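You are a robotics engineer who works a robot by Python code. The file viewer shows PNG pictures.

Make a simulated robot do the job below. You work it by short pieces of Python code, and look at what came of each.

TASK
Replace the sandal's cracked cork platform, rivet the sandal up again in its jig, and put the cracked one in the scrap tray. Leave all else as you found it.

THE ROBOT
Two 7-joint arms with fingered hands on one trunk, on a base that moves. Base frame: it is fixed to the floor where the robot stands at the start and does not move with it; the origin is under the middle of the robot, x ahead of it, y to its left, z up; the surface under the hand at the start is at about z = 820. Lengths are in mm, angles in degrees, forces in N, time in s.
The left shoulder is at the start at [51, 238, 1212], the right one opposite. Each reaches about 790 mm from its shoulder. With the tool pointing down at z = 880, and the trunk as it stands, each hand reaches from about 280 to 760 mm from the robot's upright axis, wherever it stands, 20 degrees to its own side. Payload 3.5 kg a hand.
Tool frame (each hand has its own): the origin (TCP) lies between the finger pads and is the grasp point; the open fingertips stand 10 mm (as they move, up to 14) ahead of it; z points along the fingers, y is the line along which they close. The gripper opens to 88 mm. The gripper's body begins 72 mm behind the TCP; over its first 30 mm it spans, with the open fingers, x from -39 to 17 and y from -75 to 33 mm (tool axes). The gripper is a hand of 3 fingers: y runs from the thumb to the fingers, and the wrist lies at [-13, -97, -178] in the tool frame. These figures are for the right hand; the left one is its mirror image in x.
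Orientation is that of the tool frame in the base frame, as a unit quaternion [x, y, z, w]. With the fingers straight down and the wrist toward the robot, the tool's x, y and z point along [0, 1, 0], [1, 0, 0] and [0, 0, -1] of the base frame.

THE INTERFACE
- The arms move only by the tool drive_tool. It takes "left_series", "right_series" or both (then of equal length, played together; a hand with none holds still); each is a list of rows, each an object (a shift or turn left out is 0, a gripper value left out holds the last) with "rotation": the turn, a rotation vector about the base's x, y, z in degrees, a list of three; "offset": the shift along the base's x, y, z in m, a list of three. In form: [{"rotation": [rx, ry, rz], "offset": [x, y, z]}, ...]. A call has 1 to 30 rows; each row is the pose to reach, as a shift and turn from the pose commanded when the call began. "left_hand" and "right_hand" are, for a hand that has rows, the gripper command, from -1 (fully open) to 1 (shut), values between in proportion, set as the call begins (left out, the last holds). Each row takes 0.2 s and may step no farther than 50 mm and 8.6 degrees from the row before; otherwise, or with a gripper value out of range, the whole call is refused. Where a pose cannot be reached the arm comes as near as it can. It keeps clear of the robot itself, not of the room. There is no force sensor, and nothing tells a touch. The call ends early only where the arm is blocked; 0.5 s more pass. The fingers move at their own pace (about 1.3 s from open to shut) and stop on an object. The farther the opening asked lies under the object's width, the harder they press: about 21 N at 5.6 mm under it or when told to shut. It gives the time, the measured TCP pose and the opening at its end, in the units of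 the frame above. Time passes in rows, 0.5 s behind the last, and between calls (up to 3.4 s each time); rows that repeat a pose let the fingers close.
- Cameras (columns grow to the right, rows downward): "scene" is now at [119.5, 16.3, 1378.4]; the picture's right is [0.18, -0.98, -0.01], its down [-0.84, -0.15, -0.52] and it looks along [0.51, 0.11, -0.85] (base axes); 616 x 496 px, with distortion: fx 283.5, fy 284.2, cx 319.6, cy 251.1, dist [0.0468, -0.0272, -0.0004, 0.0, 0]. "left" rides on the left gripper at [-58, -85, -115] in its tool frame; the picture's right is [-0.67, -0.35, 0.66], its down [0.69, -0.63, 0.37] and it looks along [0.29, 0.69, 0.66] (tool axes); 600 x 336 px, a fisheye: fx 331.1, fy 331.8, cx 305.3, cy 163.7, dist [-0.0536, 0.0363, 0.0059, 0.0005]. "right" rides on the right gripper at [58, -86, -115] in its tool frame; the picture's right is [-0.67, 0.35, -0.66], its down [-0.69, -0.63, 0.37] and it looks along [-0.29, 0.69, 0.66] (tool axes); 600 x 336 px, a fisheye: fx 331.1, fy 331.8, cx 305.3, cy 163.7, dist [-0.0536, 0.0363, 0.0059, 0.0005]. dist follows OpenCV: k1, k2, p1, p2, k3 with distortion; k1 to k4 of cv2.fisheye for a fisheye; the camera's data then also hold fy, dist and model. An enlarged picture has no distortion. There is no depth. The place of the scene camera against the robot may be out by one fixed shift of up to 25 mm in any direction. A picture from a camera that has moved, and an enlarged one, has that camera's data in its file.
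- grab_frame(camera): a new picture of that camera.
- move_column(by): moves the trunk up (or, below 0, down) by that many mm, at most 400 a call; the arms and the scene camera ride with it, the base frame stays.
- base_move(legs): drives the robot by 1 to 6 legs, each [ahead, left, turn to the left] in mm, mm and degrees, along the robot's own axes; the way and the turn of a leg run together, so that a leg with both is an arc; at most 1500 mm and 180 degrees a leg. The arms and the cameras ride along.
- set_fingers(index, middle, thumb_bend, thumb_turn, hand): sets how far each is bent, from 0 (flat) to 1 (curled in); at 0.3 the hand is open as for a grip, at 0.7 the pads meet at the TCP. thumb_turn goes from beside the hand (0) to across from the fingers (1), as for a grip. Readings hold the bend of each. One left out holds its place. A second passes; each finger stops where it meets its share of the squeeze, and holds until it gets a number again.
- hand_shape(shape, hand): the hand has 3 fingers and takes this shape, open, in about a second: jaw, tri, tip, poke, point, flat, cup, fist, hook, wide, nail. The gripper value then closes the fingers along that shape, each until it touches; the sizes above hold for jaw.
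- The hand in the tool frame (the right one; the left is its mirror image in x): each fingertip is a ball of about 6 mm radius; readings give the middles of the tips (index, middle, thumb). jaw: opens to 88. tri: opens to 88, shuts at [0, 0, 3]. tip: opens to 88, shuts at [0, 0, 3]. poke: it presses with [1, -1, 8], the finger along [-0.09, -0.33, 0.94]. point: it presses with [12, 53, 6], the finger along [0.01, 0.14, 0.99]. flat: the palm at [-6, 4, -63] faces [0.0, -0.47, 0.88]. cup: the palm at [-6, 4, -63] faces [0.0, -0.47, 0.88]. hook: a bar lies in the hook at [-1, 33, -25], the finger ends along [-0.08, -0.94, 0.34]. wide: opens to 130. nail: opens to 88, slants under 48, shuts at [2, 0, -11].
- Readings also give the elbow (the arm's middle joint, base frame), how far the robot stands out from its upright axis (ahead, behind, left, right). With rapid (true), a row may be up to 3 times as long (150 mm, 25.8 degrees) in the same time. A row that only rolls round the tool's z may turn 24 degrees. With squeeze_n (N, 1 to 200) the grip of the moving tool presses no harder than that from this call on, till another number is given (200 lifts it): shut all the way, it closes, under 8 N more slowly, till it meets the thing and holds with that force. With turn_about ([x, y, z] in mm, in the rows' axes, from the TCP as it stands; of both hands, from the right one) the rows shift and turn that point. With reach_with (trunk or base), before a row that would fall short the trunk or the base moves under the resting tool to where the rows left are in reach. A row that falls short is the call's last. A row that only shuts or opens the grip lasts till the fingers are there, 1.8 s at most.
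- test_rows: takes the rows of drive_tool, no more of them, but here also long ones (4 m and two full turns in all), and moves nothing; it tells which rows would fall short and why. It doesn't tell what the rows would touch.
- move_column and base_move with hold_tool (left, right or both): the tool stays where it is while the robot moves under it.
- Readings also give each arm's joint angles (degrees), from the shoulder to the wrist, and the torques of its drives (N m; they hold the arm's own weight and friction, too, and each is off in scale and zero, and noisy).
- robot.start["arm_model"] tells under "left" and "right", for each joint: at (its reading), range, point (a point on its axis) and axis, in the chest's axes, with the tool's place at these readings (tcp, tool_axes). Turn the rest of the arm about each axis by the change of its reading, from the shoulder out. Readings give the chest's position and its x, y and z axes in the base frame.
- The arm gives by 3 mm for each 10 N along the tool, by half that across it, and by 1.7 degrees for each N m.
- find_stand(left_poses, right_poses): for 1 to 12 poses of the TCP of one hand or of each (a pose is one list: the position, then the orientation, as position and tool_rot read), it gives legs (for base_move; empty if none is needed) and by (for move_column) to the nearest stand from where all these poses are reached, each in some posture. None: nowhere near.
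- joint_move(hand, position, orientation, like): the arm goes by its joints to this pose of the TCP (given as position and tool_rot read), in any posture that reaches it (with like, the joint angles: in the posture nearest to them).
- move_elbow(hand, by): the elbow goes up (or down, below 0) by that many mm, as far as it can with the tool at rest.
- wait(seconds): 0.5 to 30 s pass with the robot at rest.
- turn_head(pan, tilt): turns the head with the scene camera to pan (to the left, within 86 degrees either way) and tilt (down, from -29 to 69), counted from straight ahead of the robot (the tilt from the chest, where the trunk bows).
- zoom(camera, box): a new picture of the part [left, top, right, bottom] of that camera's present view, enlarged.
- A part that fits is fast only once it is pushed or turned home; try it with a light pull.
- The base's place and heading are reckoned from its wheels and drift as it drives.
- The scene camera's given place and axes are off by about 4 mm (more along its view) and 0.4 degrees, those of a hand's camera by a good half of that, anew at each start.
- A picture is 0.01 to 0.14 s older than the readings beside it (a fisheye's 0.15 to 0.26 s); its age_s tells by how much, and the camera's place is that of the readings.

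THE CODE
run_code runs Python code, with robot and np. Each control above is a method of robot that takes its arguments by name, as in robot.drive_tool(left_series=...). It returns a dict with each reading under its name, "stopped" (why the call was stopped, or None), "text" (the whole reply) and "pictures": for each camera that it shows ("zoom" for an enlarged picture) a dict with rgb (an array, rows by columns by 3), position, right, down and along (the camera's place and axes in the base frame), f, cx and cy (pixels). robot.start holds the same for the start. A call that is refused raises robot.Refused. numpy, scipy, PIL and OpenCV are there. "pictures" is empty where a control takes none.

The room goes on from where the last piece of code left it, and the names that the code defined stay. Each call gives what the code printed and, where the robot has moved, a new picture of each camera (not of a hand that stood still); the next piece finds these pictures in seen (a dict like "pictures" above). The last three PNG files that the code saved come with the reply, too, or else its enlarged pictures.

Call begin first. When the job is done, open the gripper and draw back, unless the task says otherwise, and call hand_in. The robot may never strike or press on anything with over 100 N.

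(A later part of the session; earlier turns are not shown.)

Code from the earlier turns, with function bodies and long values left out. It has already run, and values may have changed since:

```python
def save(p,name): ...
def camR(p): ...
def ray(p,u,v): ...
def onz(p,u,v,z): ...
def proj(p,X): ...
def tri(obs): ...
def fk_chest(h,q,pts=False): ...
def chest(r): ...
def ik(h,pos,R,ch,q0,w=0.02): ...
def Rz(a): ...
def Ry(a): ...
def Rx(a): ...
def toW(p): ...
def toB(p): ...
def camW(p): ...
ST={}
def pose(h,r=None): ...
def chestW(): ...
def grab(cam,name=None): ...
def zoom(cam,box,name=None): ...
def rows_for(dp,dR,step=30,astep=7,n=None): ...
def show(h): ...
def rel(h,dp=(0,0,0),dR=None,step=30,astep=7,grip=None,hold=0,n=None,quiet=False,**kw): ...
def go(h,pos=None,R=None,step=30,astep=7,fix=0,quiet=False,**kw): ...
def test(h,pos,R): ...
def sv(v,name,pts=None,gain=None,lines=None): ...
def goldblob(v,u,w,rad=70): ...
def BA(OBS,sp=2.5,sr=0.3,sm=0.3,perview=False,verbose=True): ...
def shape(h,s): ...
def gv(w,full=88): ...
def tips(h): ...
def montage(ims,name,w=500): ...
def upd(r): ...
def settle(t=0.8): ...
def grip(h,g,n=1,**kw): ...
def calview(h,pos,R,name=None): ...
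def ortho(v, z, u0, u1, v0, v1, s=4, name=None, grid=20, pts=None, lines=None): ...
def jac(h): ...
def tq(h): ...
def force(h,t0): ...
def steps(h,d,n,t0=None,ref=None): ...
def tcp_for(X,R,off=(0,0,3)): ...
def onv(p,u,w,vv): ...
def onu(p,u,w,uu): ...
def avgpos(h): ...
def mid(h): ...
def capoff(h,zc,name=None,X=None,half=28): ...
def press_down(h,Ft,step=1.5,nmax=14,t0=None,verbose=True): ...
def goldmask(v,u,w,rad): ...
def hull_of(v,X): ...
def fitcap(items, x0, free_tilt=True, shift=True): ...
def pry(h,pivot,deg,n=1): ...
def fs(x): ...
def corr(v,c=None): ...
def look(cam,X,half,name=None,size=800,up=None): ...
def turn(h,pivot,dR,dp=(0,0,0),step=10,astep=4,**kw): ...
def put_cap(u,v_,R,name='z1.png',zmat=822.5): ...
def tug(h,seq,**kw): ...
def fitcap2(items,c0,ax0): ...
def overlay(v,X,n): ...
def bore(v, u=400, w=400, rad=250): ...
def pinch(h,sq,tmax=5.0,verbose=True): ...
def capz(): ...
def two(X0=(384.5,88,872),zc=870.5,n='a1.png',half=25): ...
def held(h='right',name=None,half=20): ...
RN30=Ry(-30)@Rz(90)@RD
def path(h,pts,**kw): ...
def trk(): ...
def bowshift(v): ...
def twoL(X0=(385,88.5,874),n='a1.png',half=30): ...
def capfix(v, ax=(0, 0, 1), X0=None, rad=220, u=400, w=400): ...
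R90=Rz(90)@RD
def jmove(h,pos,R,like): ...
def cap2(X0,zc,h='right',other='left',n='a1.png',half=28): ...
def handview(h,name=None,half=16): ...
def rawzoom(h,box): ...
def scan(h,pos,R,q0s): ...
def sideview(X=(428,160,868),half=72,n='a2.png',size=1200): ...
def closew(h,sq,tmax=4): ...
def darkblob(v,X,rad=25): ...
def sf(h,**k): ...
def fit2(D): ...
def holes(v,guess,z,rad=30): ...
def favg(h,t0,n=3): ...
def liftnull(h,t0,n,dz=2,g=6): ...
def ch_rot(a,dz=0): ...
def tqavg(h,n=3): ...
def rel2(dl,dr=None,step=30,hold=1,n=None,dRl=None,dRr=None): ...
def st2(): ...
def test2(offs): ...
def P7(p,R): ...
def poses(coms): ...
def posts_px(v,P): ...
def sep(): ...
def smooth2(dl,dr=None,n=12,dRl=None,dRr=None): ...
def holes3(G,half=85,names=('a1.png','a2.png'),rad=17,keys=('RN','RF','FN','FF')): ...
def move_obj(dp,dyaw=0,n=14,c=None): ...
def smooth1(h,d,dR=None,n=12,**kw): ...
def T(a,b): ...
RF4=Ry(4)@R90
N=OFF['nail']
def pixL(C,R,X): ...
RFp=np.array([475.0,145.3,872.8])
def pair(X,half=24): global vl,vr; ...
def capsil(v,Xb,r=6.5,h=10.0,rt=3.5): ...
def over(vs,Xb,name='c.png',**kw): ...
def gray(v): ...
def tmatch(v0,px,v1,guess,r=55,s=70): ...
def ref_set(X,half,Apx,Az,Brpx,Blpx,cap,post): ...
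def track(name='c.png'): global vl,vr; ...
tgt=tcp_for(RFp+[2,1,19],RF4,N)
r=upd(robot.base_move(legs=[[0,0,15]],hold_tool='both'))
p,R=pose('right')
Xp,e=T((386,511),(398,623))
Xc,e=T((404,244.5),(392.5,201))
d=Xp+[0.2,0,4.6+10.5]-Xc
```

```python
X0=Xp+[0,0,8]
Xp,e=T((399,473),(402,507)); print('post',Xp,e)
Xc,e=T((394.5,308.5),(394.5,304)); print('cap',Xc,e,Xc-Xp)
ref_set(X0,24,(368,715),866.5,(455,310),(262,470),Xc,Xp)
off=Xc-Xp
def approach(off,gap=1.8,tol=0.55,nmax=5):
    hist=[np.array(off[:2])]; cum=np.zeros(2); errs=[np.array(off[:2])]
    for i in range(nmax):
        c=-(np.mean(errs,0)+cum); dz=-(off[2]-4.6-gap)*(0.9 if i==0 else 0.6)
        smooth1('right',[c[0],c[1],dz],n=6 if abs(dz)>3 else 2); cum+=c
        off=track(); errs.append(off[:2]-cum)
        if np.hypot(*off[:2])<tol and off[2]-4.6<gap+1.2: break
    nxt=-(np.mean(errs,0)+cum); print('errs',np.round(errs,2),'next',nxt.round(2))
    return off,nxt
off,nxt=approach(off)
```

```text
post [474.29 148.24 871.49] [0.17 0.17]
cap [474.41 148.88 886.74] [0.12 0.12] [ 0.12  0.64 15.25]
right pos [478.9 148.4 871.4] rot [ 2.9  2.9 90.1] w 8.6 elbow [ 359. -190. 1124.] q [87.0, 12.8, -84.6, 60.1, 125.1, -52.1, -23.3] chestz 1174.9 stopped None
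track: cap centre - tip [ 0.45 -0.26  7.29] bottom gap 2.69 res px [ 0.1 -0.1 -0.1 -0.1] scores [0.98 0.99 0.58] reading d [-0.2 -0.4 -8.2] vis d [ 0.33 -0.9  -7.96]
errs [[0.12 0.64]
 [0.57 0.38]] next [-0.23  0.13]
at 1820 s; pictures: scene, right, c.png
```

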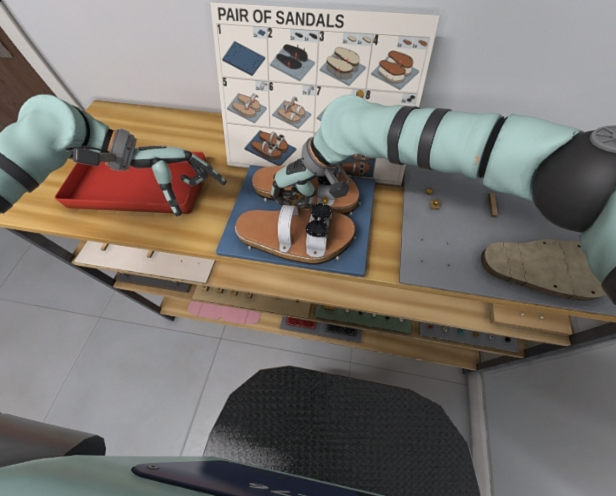

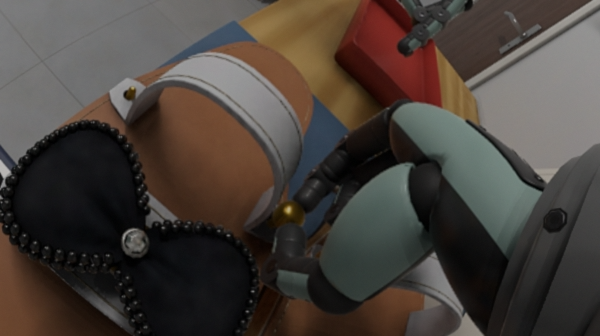

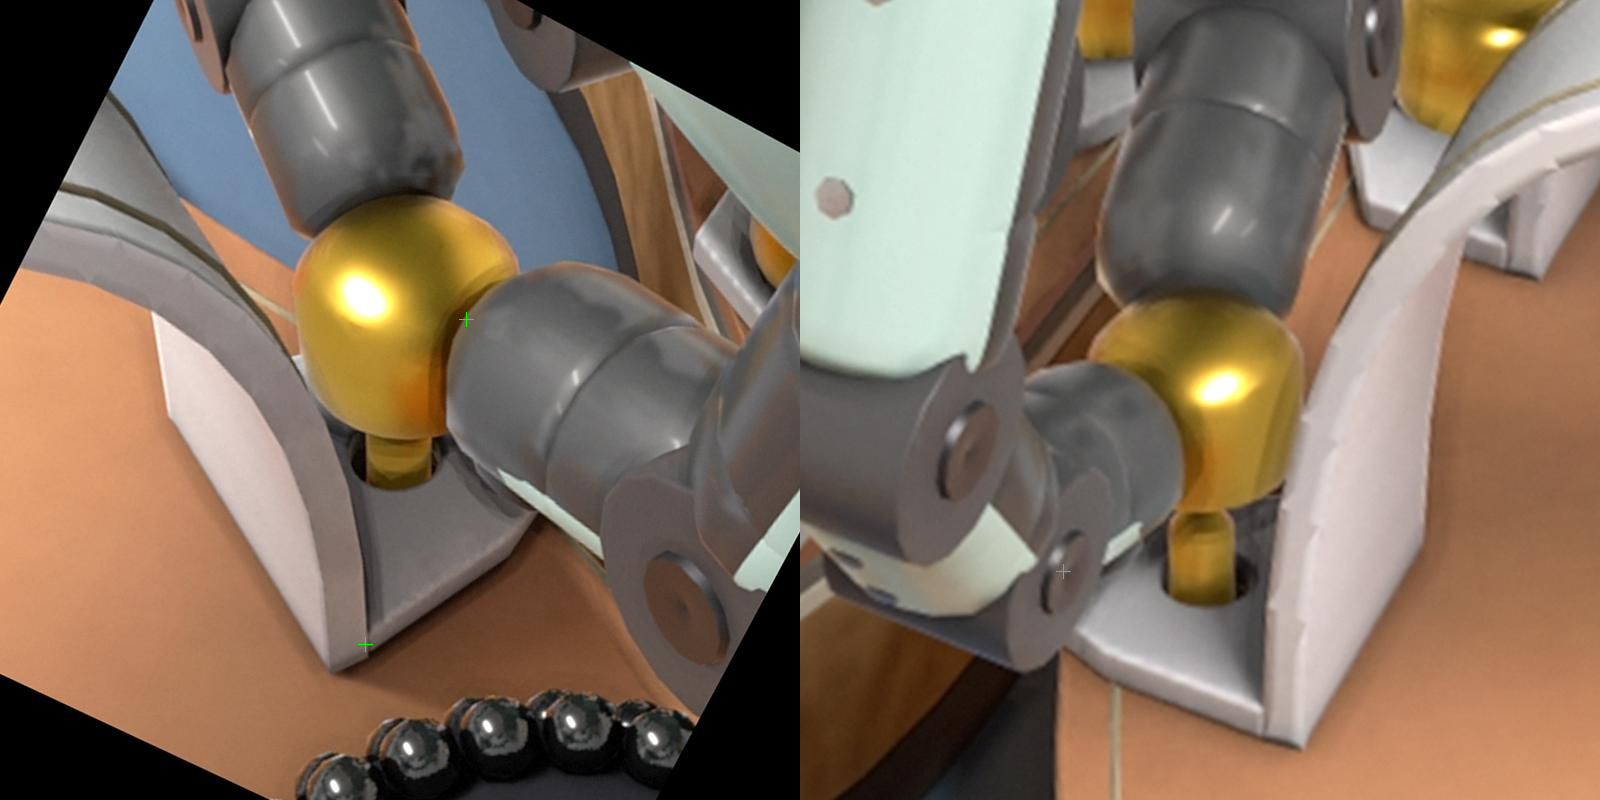

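```python
t0=tq('right')
rel('right',[nxt[0],nxt[1],-4.7],n=4,quiet=True); print(force('right',t0).round(1), ST['right_fingertips'])
off=track()
```

```text
[ 0.  -0.1  0.1] [[3.3, 9.4, -10.7], [-6.9, -2.2, -41.7], [1.7, -12.7, -12.2]]
track: cap centre - tip [ 0.13 -0.69  2.71] bottom gap -1.89 res px [ 3.3 -2.8 -4.2 -1.9] scores [0.98 0.98 0.75] reading d [  0.3  -0.4 -12.6] vis d [  0.01  -1.33 -12.54]
at 1827 s; pictures: scene, right, c.png
```

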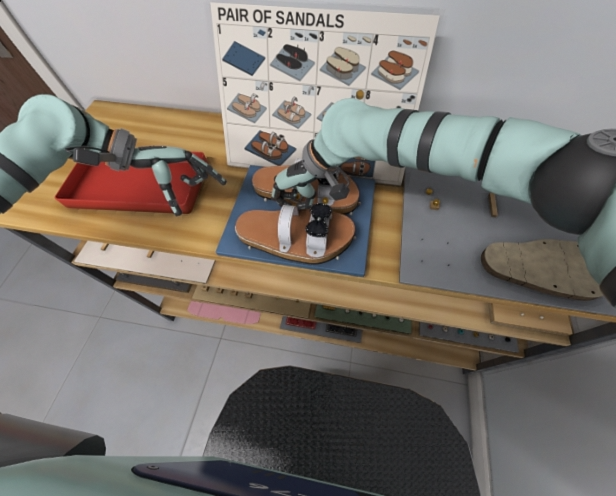

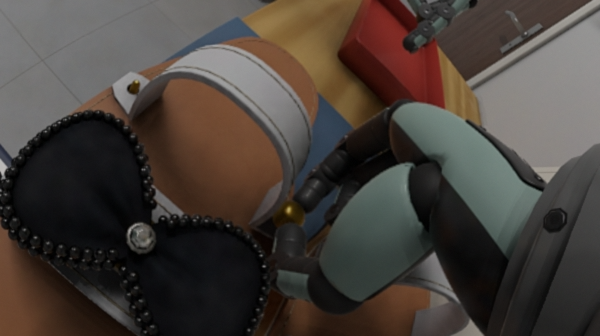

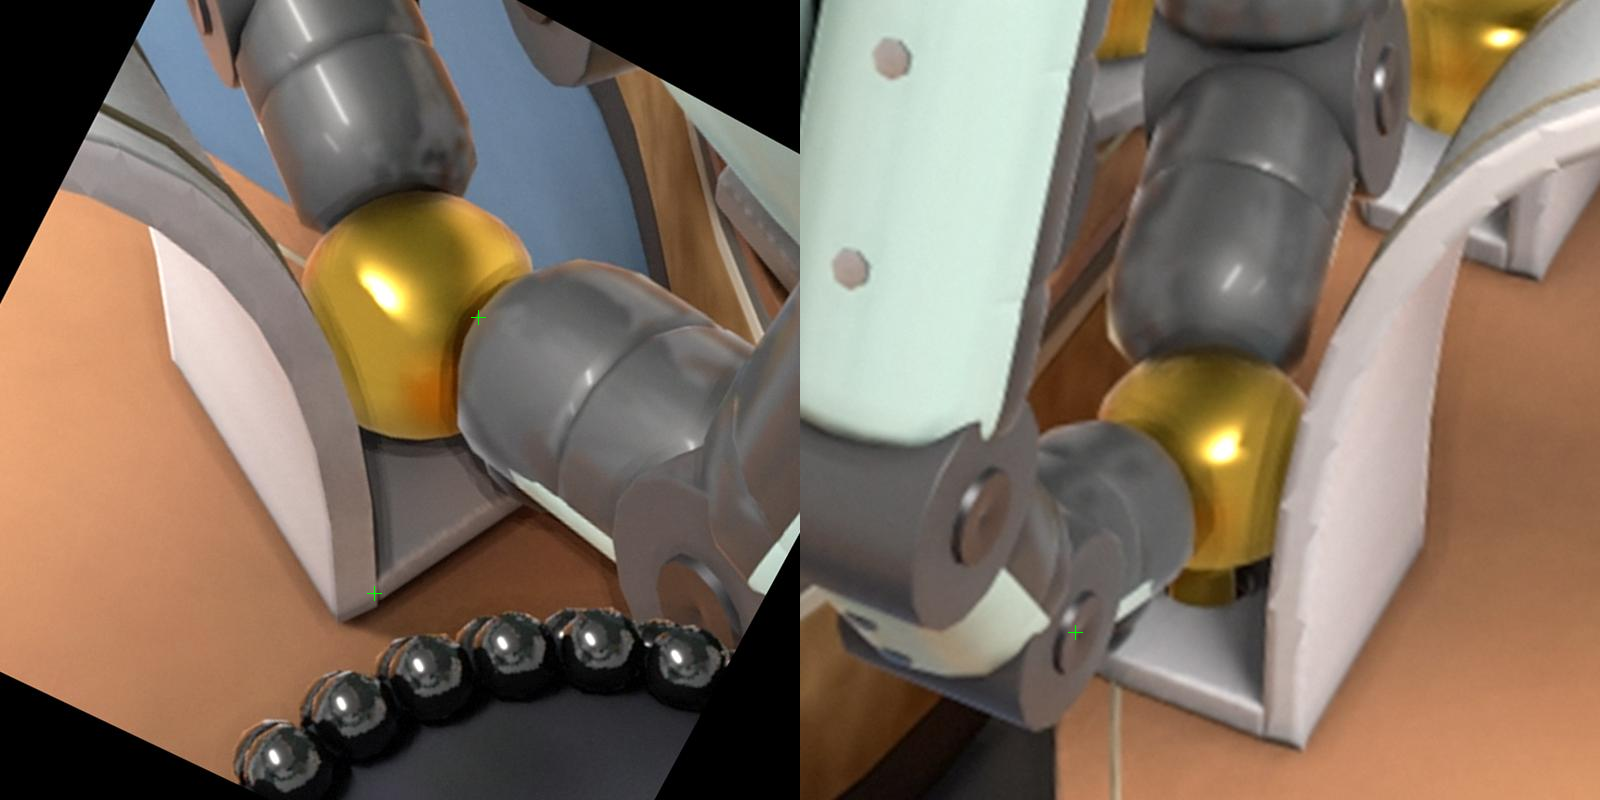

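```python
rel('right',[0.2,0.4,-2.3],n=3,quiet=True); print(force('right',t0).round(1), ST['right_fingertips'])
grip('right',gv(20),n=3,squeeze_n=5)
off=track('a.png')
rel('right',[0.5,0,14],step=4,quiet=True)
vr=look('right',Xp+[0,0,4],24,'b.png'); vl=look('left',Xp+[0,0,4],24,'c.png')
```

```text
[-0.1 -0.3  0.7] [[3.3, 9.4, -10.7], [-6.9, -2.2, -41.7], [1.7, -12.7, -12.2]]
grip 0.545 w 19.6 [0.71, 0.93, 0.5, 1.0] [[2.4, 15.9, -10.2], [-7.2, -3.7, -39.7], [2.0, -16.8, -11.4]] [478.5 149.5 865.7]
track: cap centre - tip [ 0.91  3.87 -1.4 ] bottom gap -6.0 res px [-12.2  10.1  16.    7.5] scores [0.28 0.97 0.91] reading d [ -0.4   0.6 -13.9] vis d [  0.79   3.23 -16.65]
at 1841 s; pictures: scene, right, a.png, b.png, c.png
```

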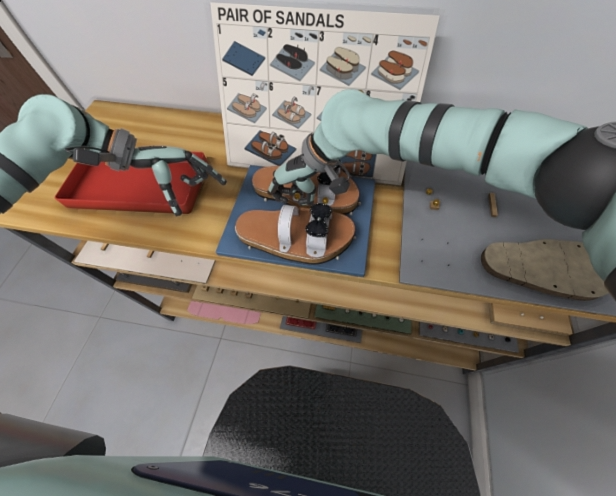

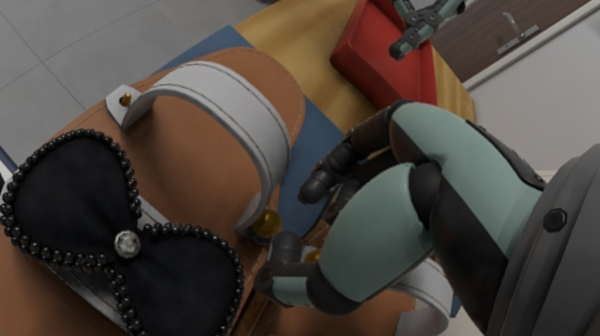

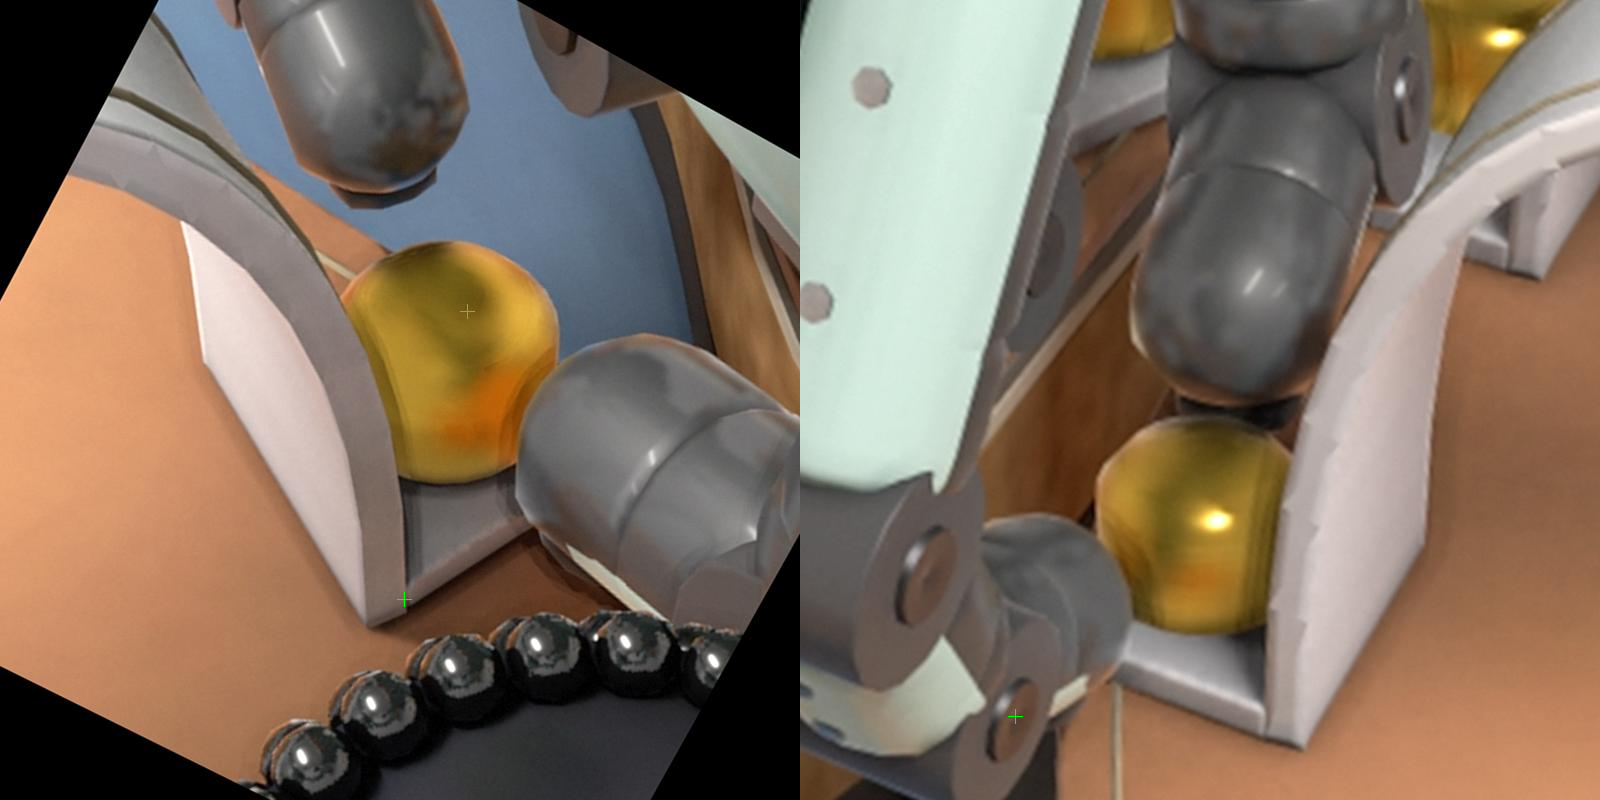

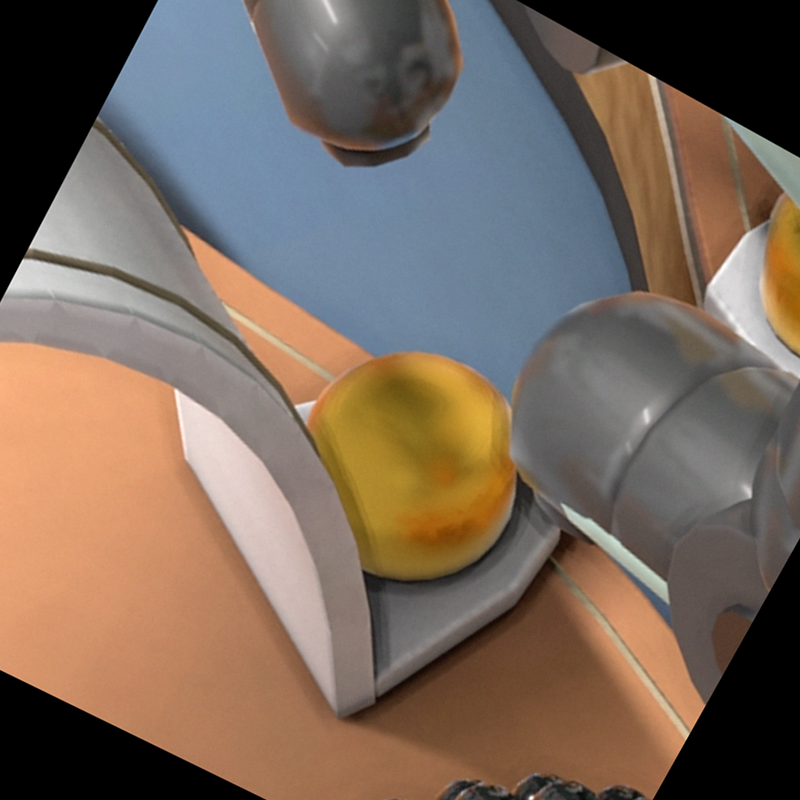

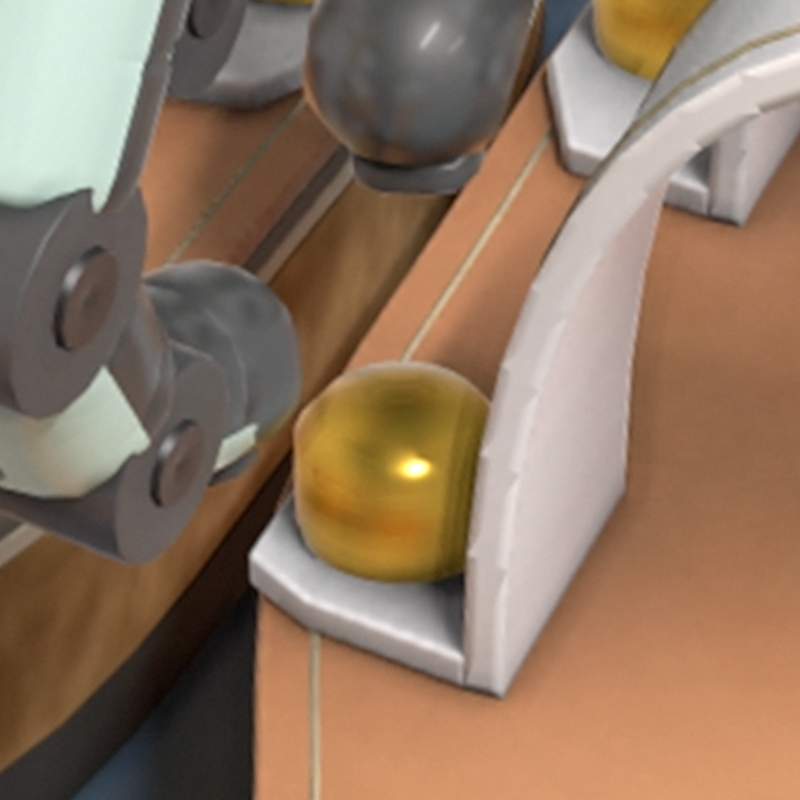

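```python
smooth1('right',[2,0,55],n=8)
grip('right',gv(28),n=1,squeeze_n=5)
go('right',[500,-10,945],Ry(-10)@R90,step=30)
upd(robot.move_elbow(hand='right',by=-110)); show('right')
tg=tcp_for([558,-145,885],RN30,N); print(tg)
test('right',tg,RN30)
go('right',tg,RN30,step=25,astep=5)
vr=look('right',np.array([570,-143,838.]),45,'a.png')
```

```text
right pos [482.4 148.3 933.6] rot [ 2.9  2.9 89.9] w 19.6 elbow [ 363. -196. 1167.] q [93.2, 16.6, -83.1, 65.0, 128.5, -55.8, -17.8] chestz 1174.9 stopped None
grip 0.364 w 27.6 [0.68, 0.93, 0.5, 1.0] [[1.0, 19.5, -10.3], [-7.2, -3.7, -39.7], [0.7, -21.6, -12.4]] [482.4 148.2 933.4]
right pos [496.8  -6.8 947.2] rot [-7.5 -7.6 89.5] w 27.4 elbow [ 343. -350. 1199.] q [90.3, 46.8, -86.7, 96.2, 112.6, -43.8, -19.9] chestz 1176.7 stopped None
right pos [498.4  -7.8 946.1] rot [-7.5 -7.5 89.5] w 27.4 elbow [ 328. -351. 1094.] q [68.6, 39.5, -55.3, 95.7, 101.8, -72.0, -10.4] chestz 1174.2 stopped None
[ 565.49 -145.    876.62]
every row is in reach
right fingertips at the last pose, as now bent (base frame): [[495.0, -274.0, 884.0], [479.0, -293.0, 914.0], [479.0, -312.0, 886.0]]
right pos [ 564.8 -147.6  877.1] rot [-23.5 -23.4  88. ] w 27.4 elbow [ 259. -425. 1047.] q [49.4, 50.1, -45.9, 92.7, 91.8, -54.1, -47.8] chestz 1174.4 stopped None
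at 1856 s; pictures: scene, right, a.png
```

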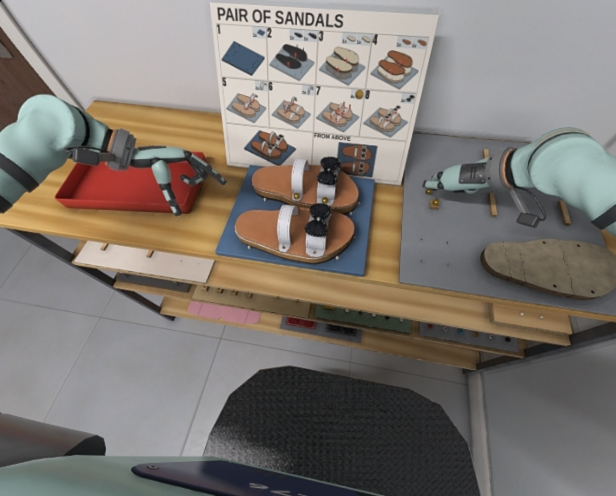

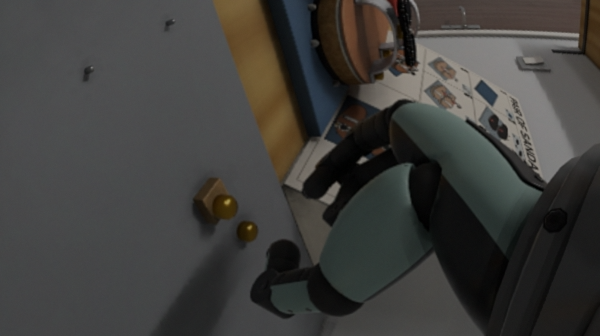

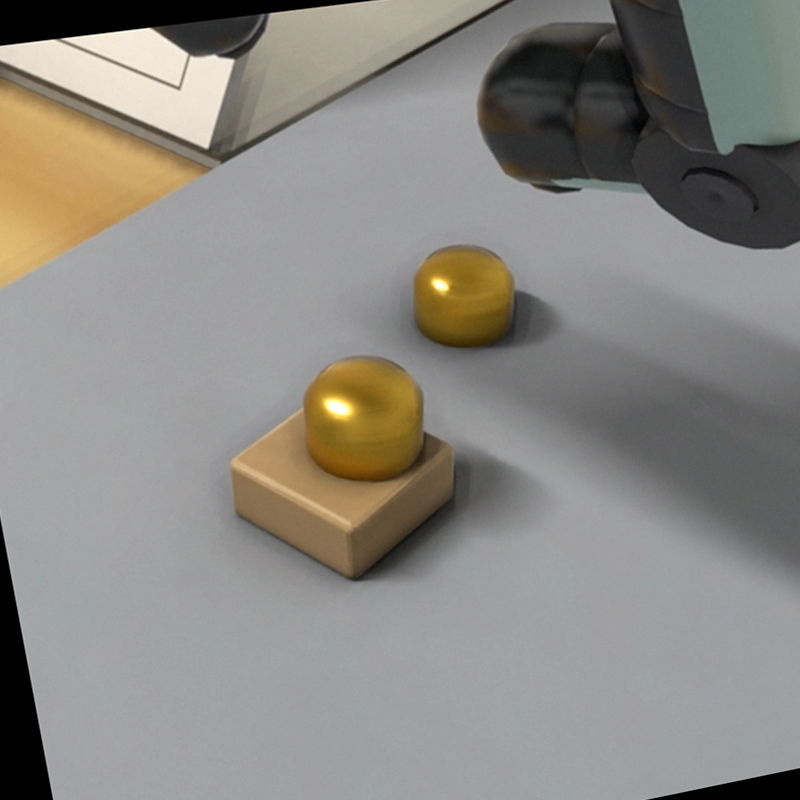

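```python
XD=onz(vr,464,296,831.6); print('D',XD)
for px in [(352,578),(234,515),(454,497)]: print('block foot',onz(vr,*px,826.8))
b0=onz(vr,352,578,826.8)
zs=np.linspace(828,840,121); print('block top z',zs[np.argmin([abs(proj(vr,[b0[0],b0[1],z])[0][1]-527) for z in zs])])
tg=tcp_for([XD[0],XD[1]+0.5,862],RN30,N)
go('right',tg+[0,0,12],RN30,step=15)
go('right',tg-[0,0,10],RN30,step=10)
d=cap2(XD+[0,0,3],831.6,half=30,other=None)
```

```text
D [ 598.58 -130.83  831.6 ]
block foot [ 553.44 -149.66  826.8 ]
block foot [ 552.83 -132.7   826.8 ]
block foot [ 570.87 -150.32  826.8 ]
block top z 834.3
right pos [ 607.1 -129.6  865.9] rot [-23.8 -23.6  87.9] w 27.4 elbow [ 286. -386. 1042.] q [54.1, 42.3, -46.6, 79.2, 94.3, -54.4, -55.0] chestz 1175.4 stopped None
right pos [ 604.8 -131.1  843.8] rot [-23.4 -23.2  87.5] w 27.4 elbow [ 286. -381. 1035.] q [52.5, 40.8, -46.7, 76.9, 93.8, -52.8, -57.5] chestz 1175.4 stopped None
own cam [ 597.59 -131.4   831.6 ] [  0.24  -0.17 -20.71] dia 12.78
at 1863 s; pictures: scene, right, b0.png, a1.png
```

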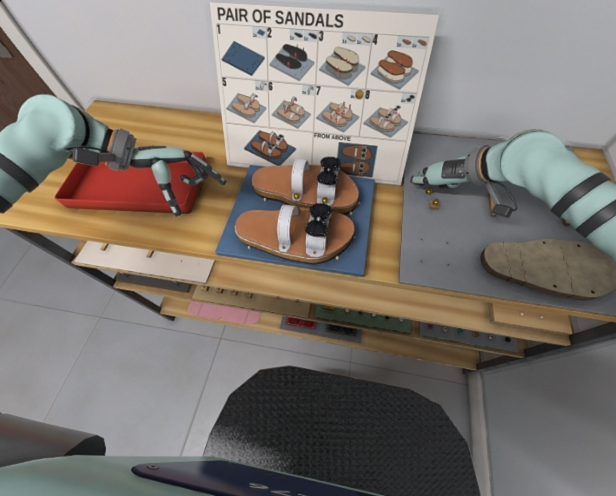

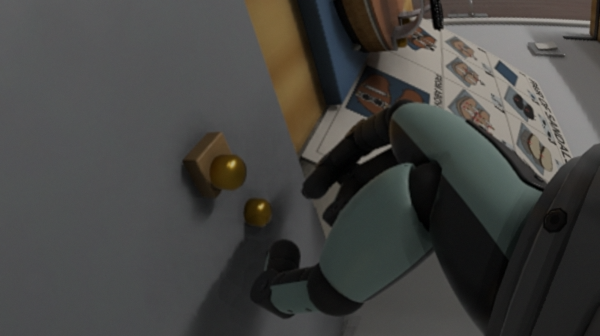

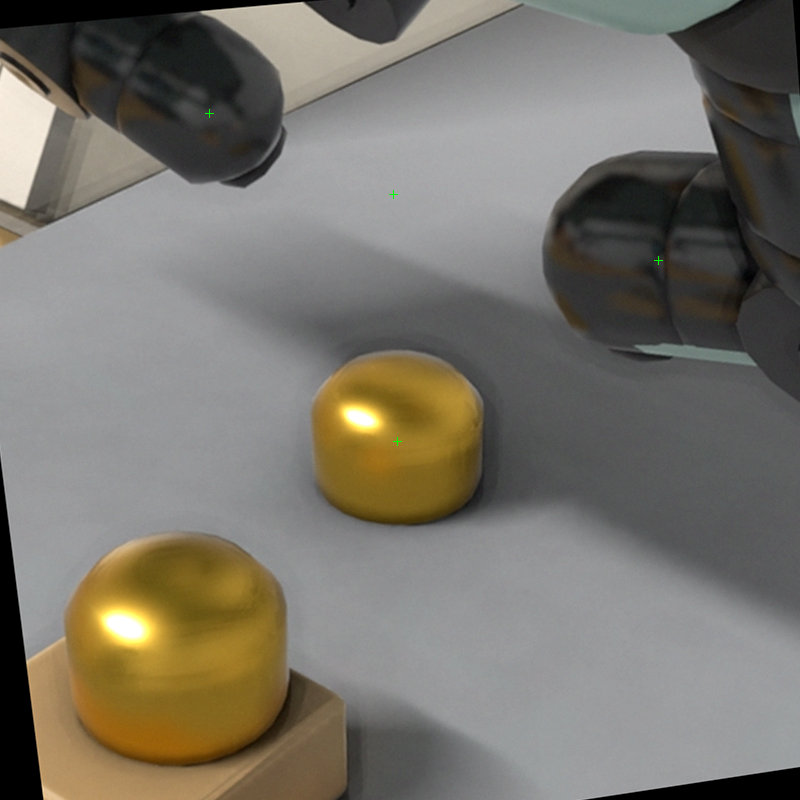

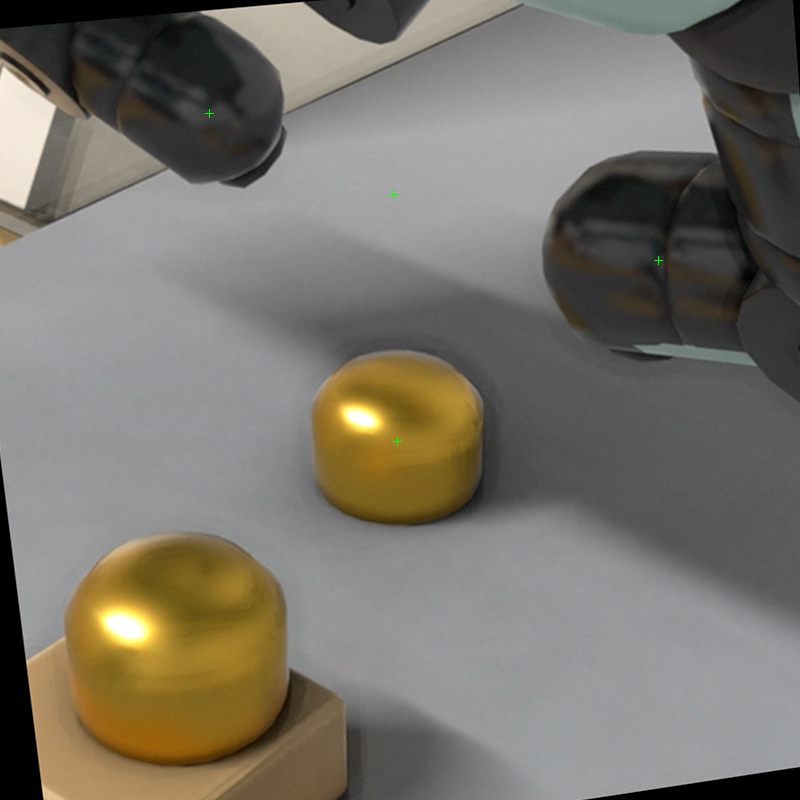

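```python
smooth1('right',[0.5,0.3,-14],n=6)
t0=tq('right')
press_down('right',2.3,step=1.3,nmax=8,t0=t0)
d=cap2(XD+[0,0,2],831.6,half=30,other='left')
show('right')
```

```text
right pos [ 604.8 -129.8  828.9] rot [-23.4 -23.2  87.5] w 27.4 elbow [ 283. -375. 1024.] q [51.6, 39.4, -46.6, 74.8, 93.7, -51.6, -60.0] chestz 1175.4 stopped None
  right 0 [ 606.1 -130.2  827.5] [-0.1 -0.2  0.2]
  right 1 [ 605.6 -131.4  827.5] [ 0.1 -0.5  2.6]
own cam [ 597.23 -132.54  831.6 ] [-0.62 -1.4  -4.11] dia 12.51
right pos [ 605.3 -131.2  827.3] rot [-23.4 -23.2  87.5] w 28.4 elbow [ 280. -375. 1023.] q [51.4, 39.1, -46.6, 74.3, 93.7, -51.4, -60.6] chestz 1175.4 stopped None
at 1874 s; pictures: scene, right, b0.png, b1.png, a1.png
```

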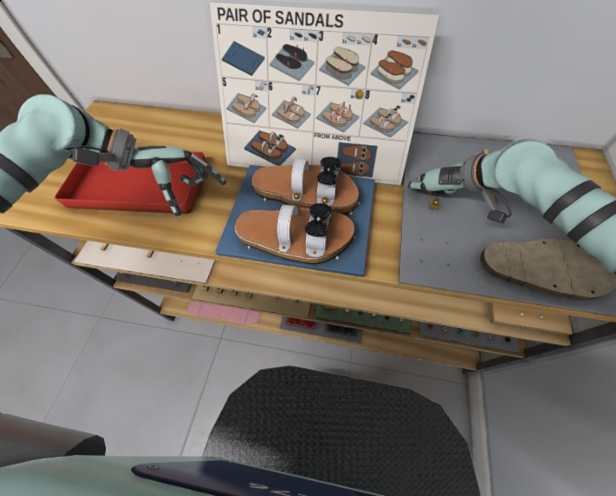

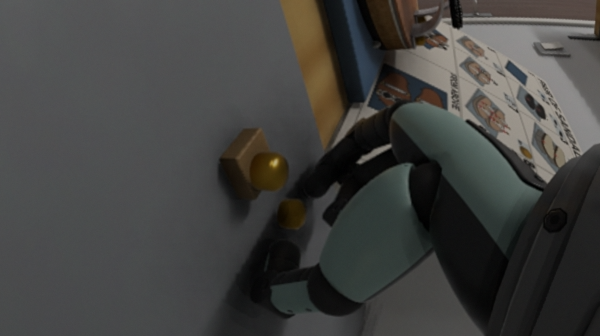

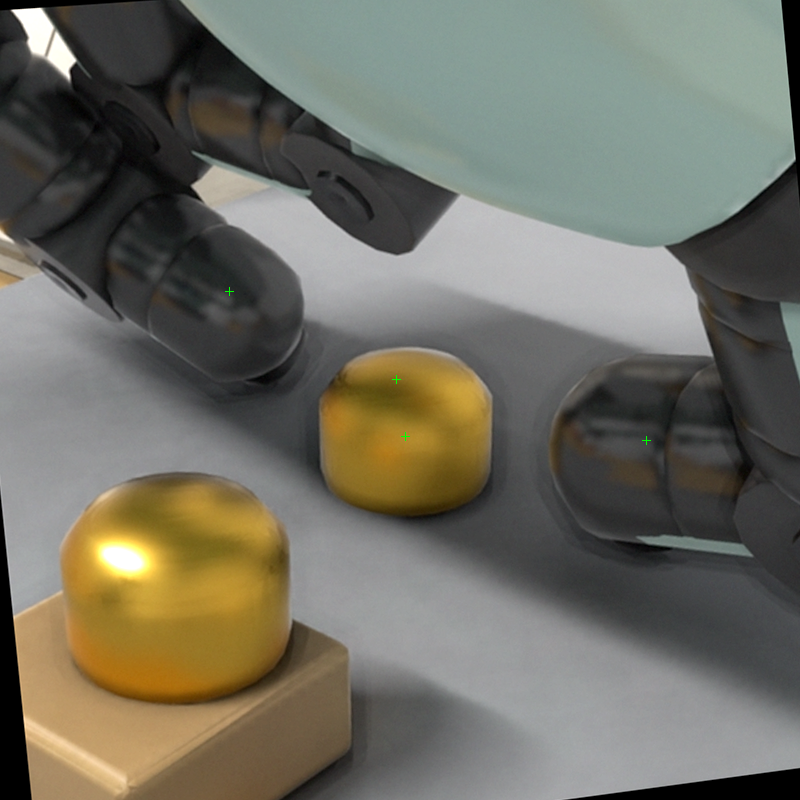

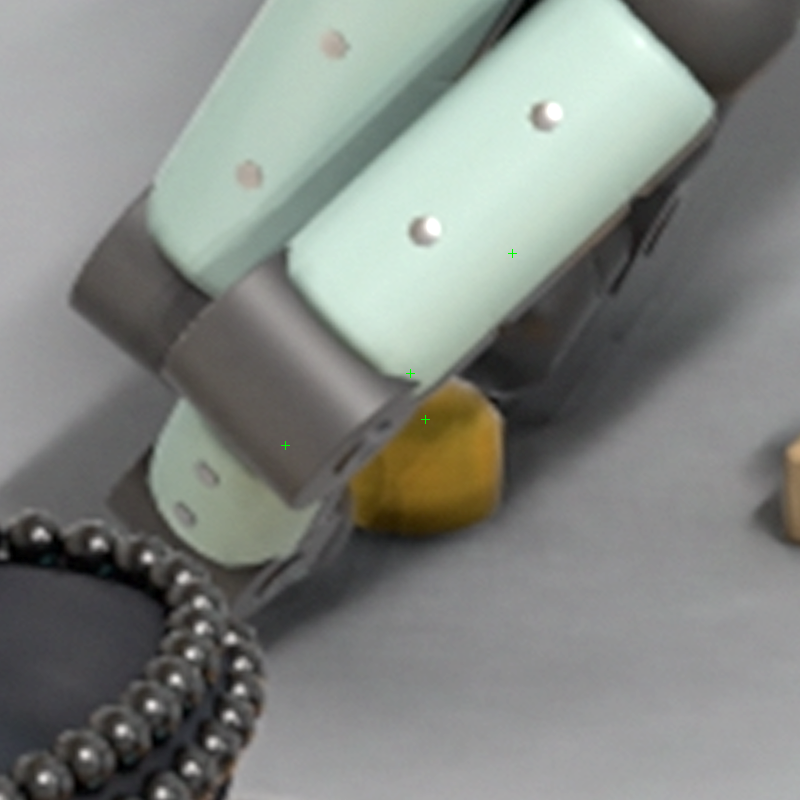

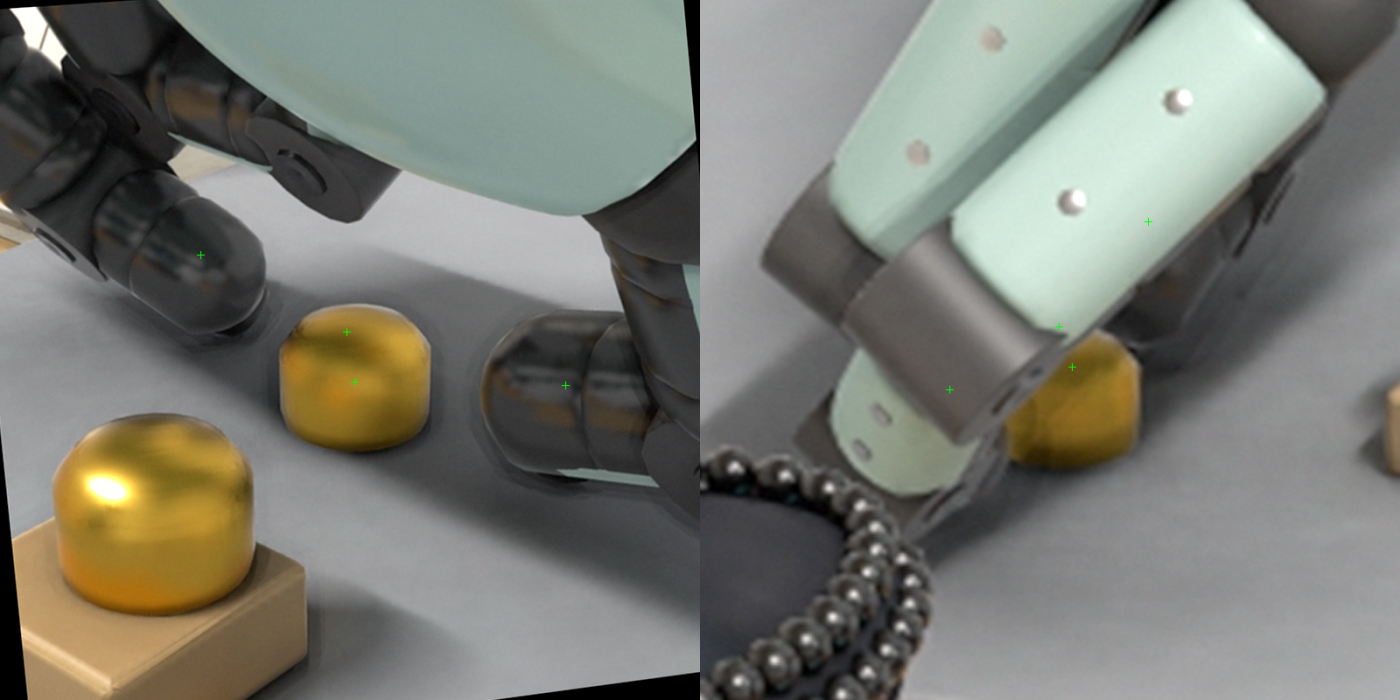

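```python
rel('right',[-1.0,0,-1.0],n=2,quiet=True); print(force('right',t0).round(1)); show('right')
pinch('right',5)
vA=look('right',mid('right')-[0,0,2],20,'a.png'); PD=pose('right'); print(PD[0])
rel('right',[0,0,8],step=4,grip=1,squeeze_n=1.0)
ok,g,v=held('right','b.png')
print(ST['right_fingertips'])
```

```text
[ 0.7 -0.3  1.7]
right pos [ 604.6 -130.6  826.7] rot [-23.4 -23.2  87.5] w 28.3 elbow [ 280. -373. 1024.] q [51.3, 39.3, -46.6, 74.7, 93.5, -51.3, -60.4] chestz 1175.4 stopped None
pinch [9.4, 9.2] [[3.0, 9.7, -11.0], [-6.5, -1.5, -47.8], [2.1, -12.3, -12.1]]
[ 604.74 -130.01  826.6 ]
right pos [ 603.9 -128.6  833.2] rot [-23.4 -23.2  87.5] w 8.0 elbow [ 280. -373. 1027.] q [51.8, 39.8, -46.7, 75.6, 93.4, -51.9, -59.0] chestz 1175.4 stopped None
held? gap 21.0 w 8.0 blob [459. 479. 247.] dia 12.3
[[3.3, 7.8, -10.4], [-6.7, -2.5, -41.6], [2.6, -13.1, -11.9]]
at 1884 s; pictures: scene, right, a.png, b.png
```

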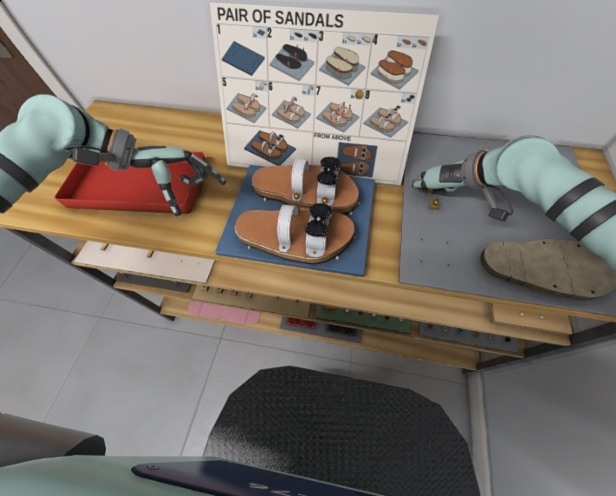

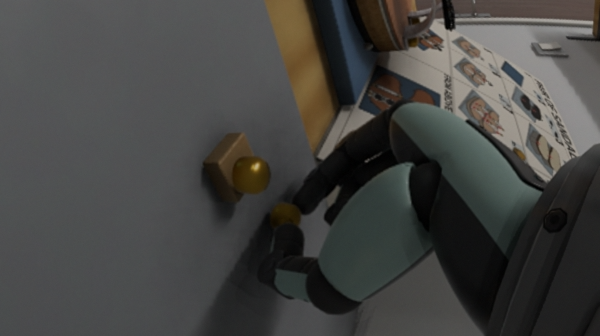

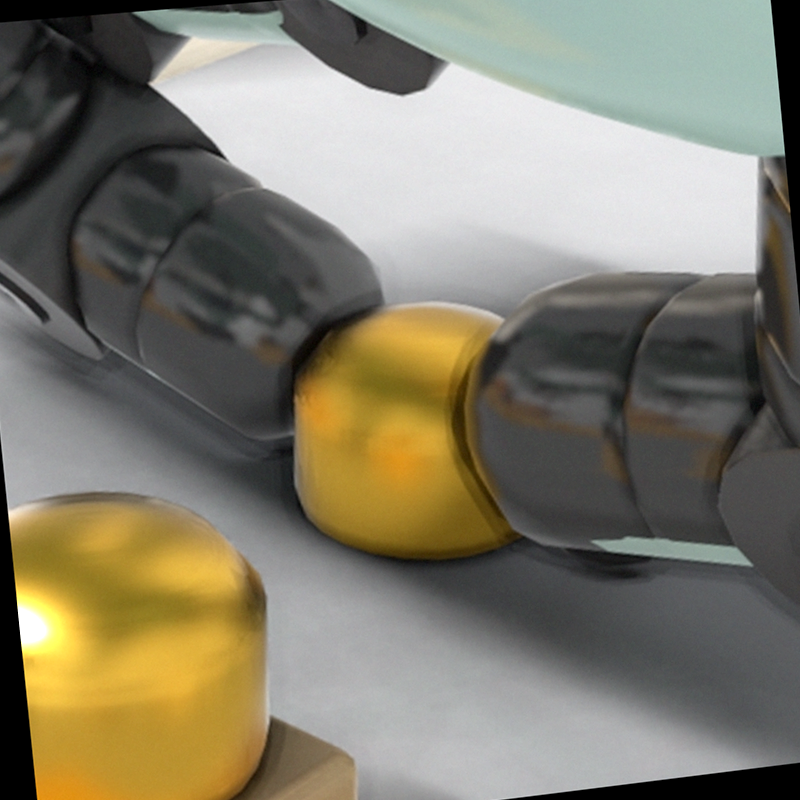

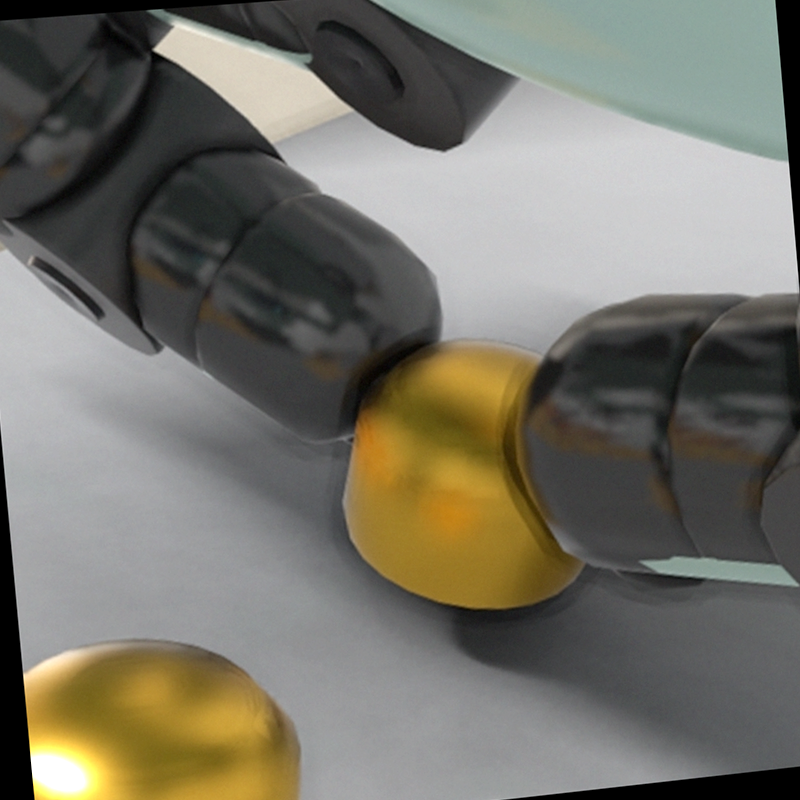

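```python
t0=tq('right')
rel('right',[0,0,-6],step=2,quiet=True)
press_down('right',4.5,step=1.2,nmax=7,t0=t0)
vA=look('right',mid('right')-[0,0,2],20,'a.png')
print(ST['right_fingertips'])
rel('right',[0,0,9],step=3,quiet=True)
ok,g,v=held('right','b.png')
print(ST['right_fingertips']); show('right')
```

```text
right 0 [ 605.6 -128.8  827.5] [-1.  -0.2  4.5]
  right 1 [ 605.3 -128.8  827.4] [ 1.1 -0.2  6.8]
[[2.6, 8.7, -10.4], [-6.7, -2.5, -41.6], [2.6, -13.1, -11.9]]
held? gap 20.9 w 7.0 blob [434. 477. 247.] dia 12.2
[[2.7, 7.7, -10.6], [-6.7, -2.5, -41.6], [1.9, -13.2, -10.3]]
right pos [ 606.  -128.6  832.9] rot [-23.4 -23.2  87.5] w 7.0 elbow [ 284. -378. 1027.] q [51.9, 39.7, -46.6, 75.5, 93.4, -52.0, -59.0] chestz 1175.1 stopped None
at 1894 s; pictures: scene, a.png, b.png
```

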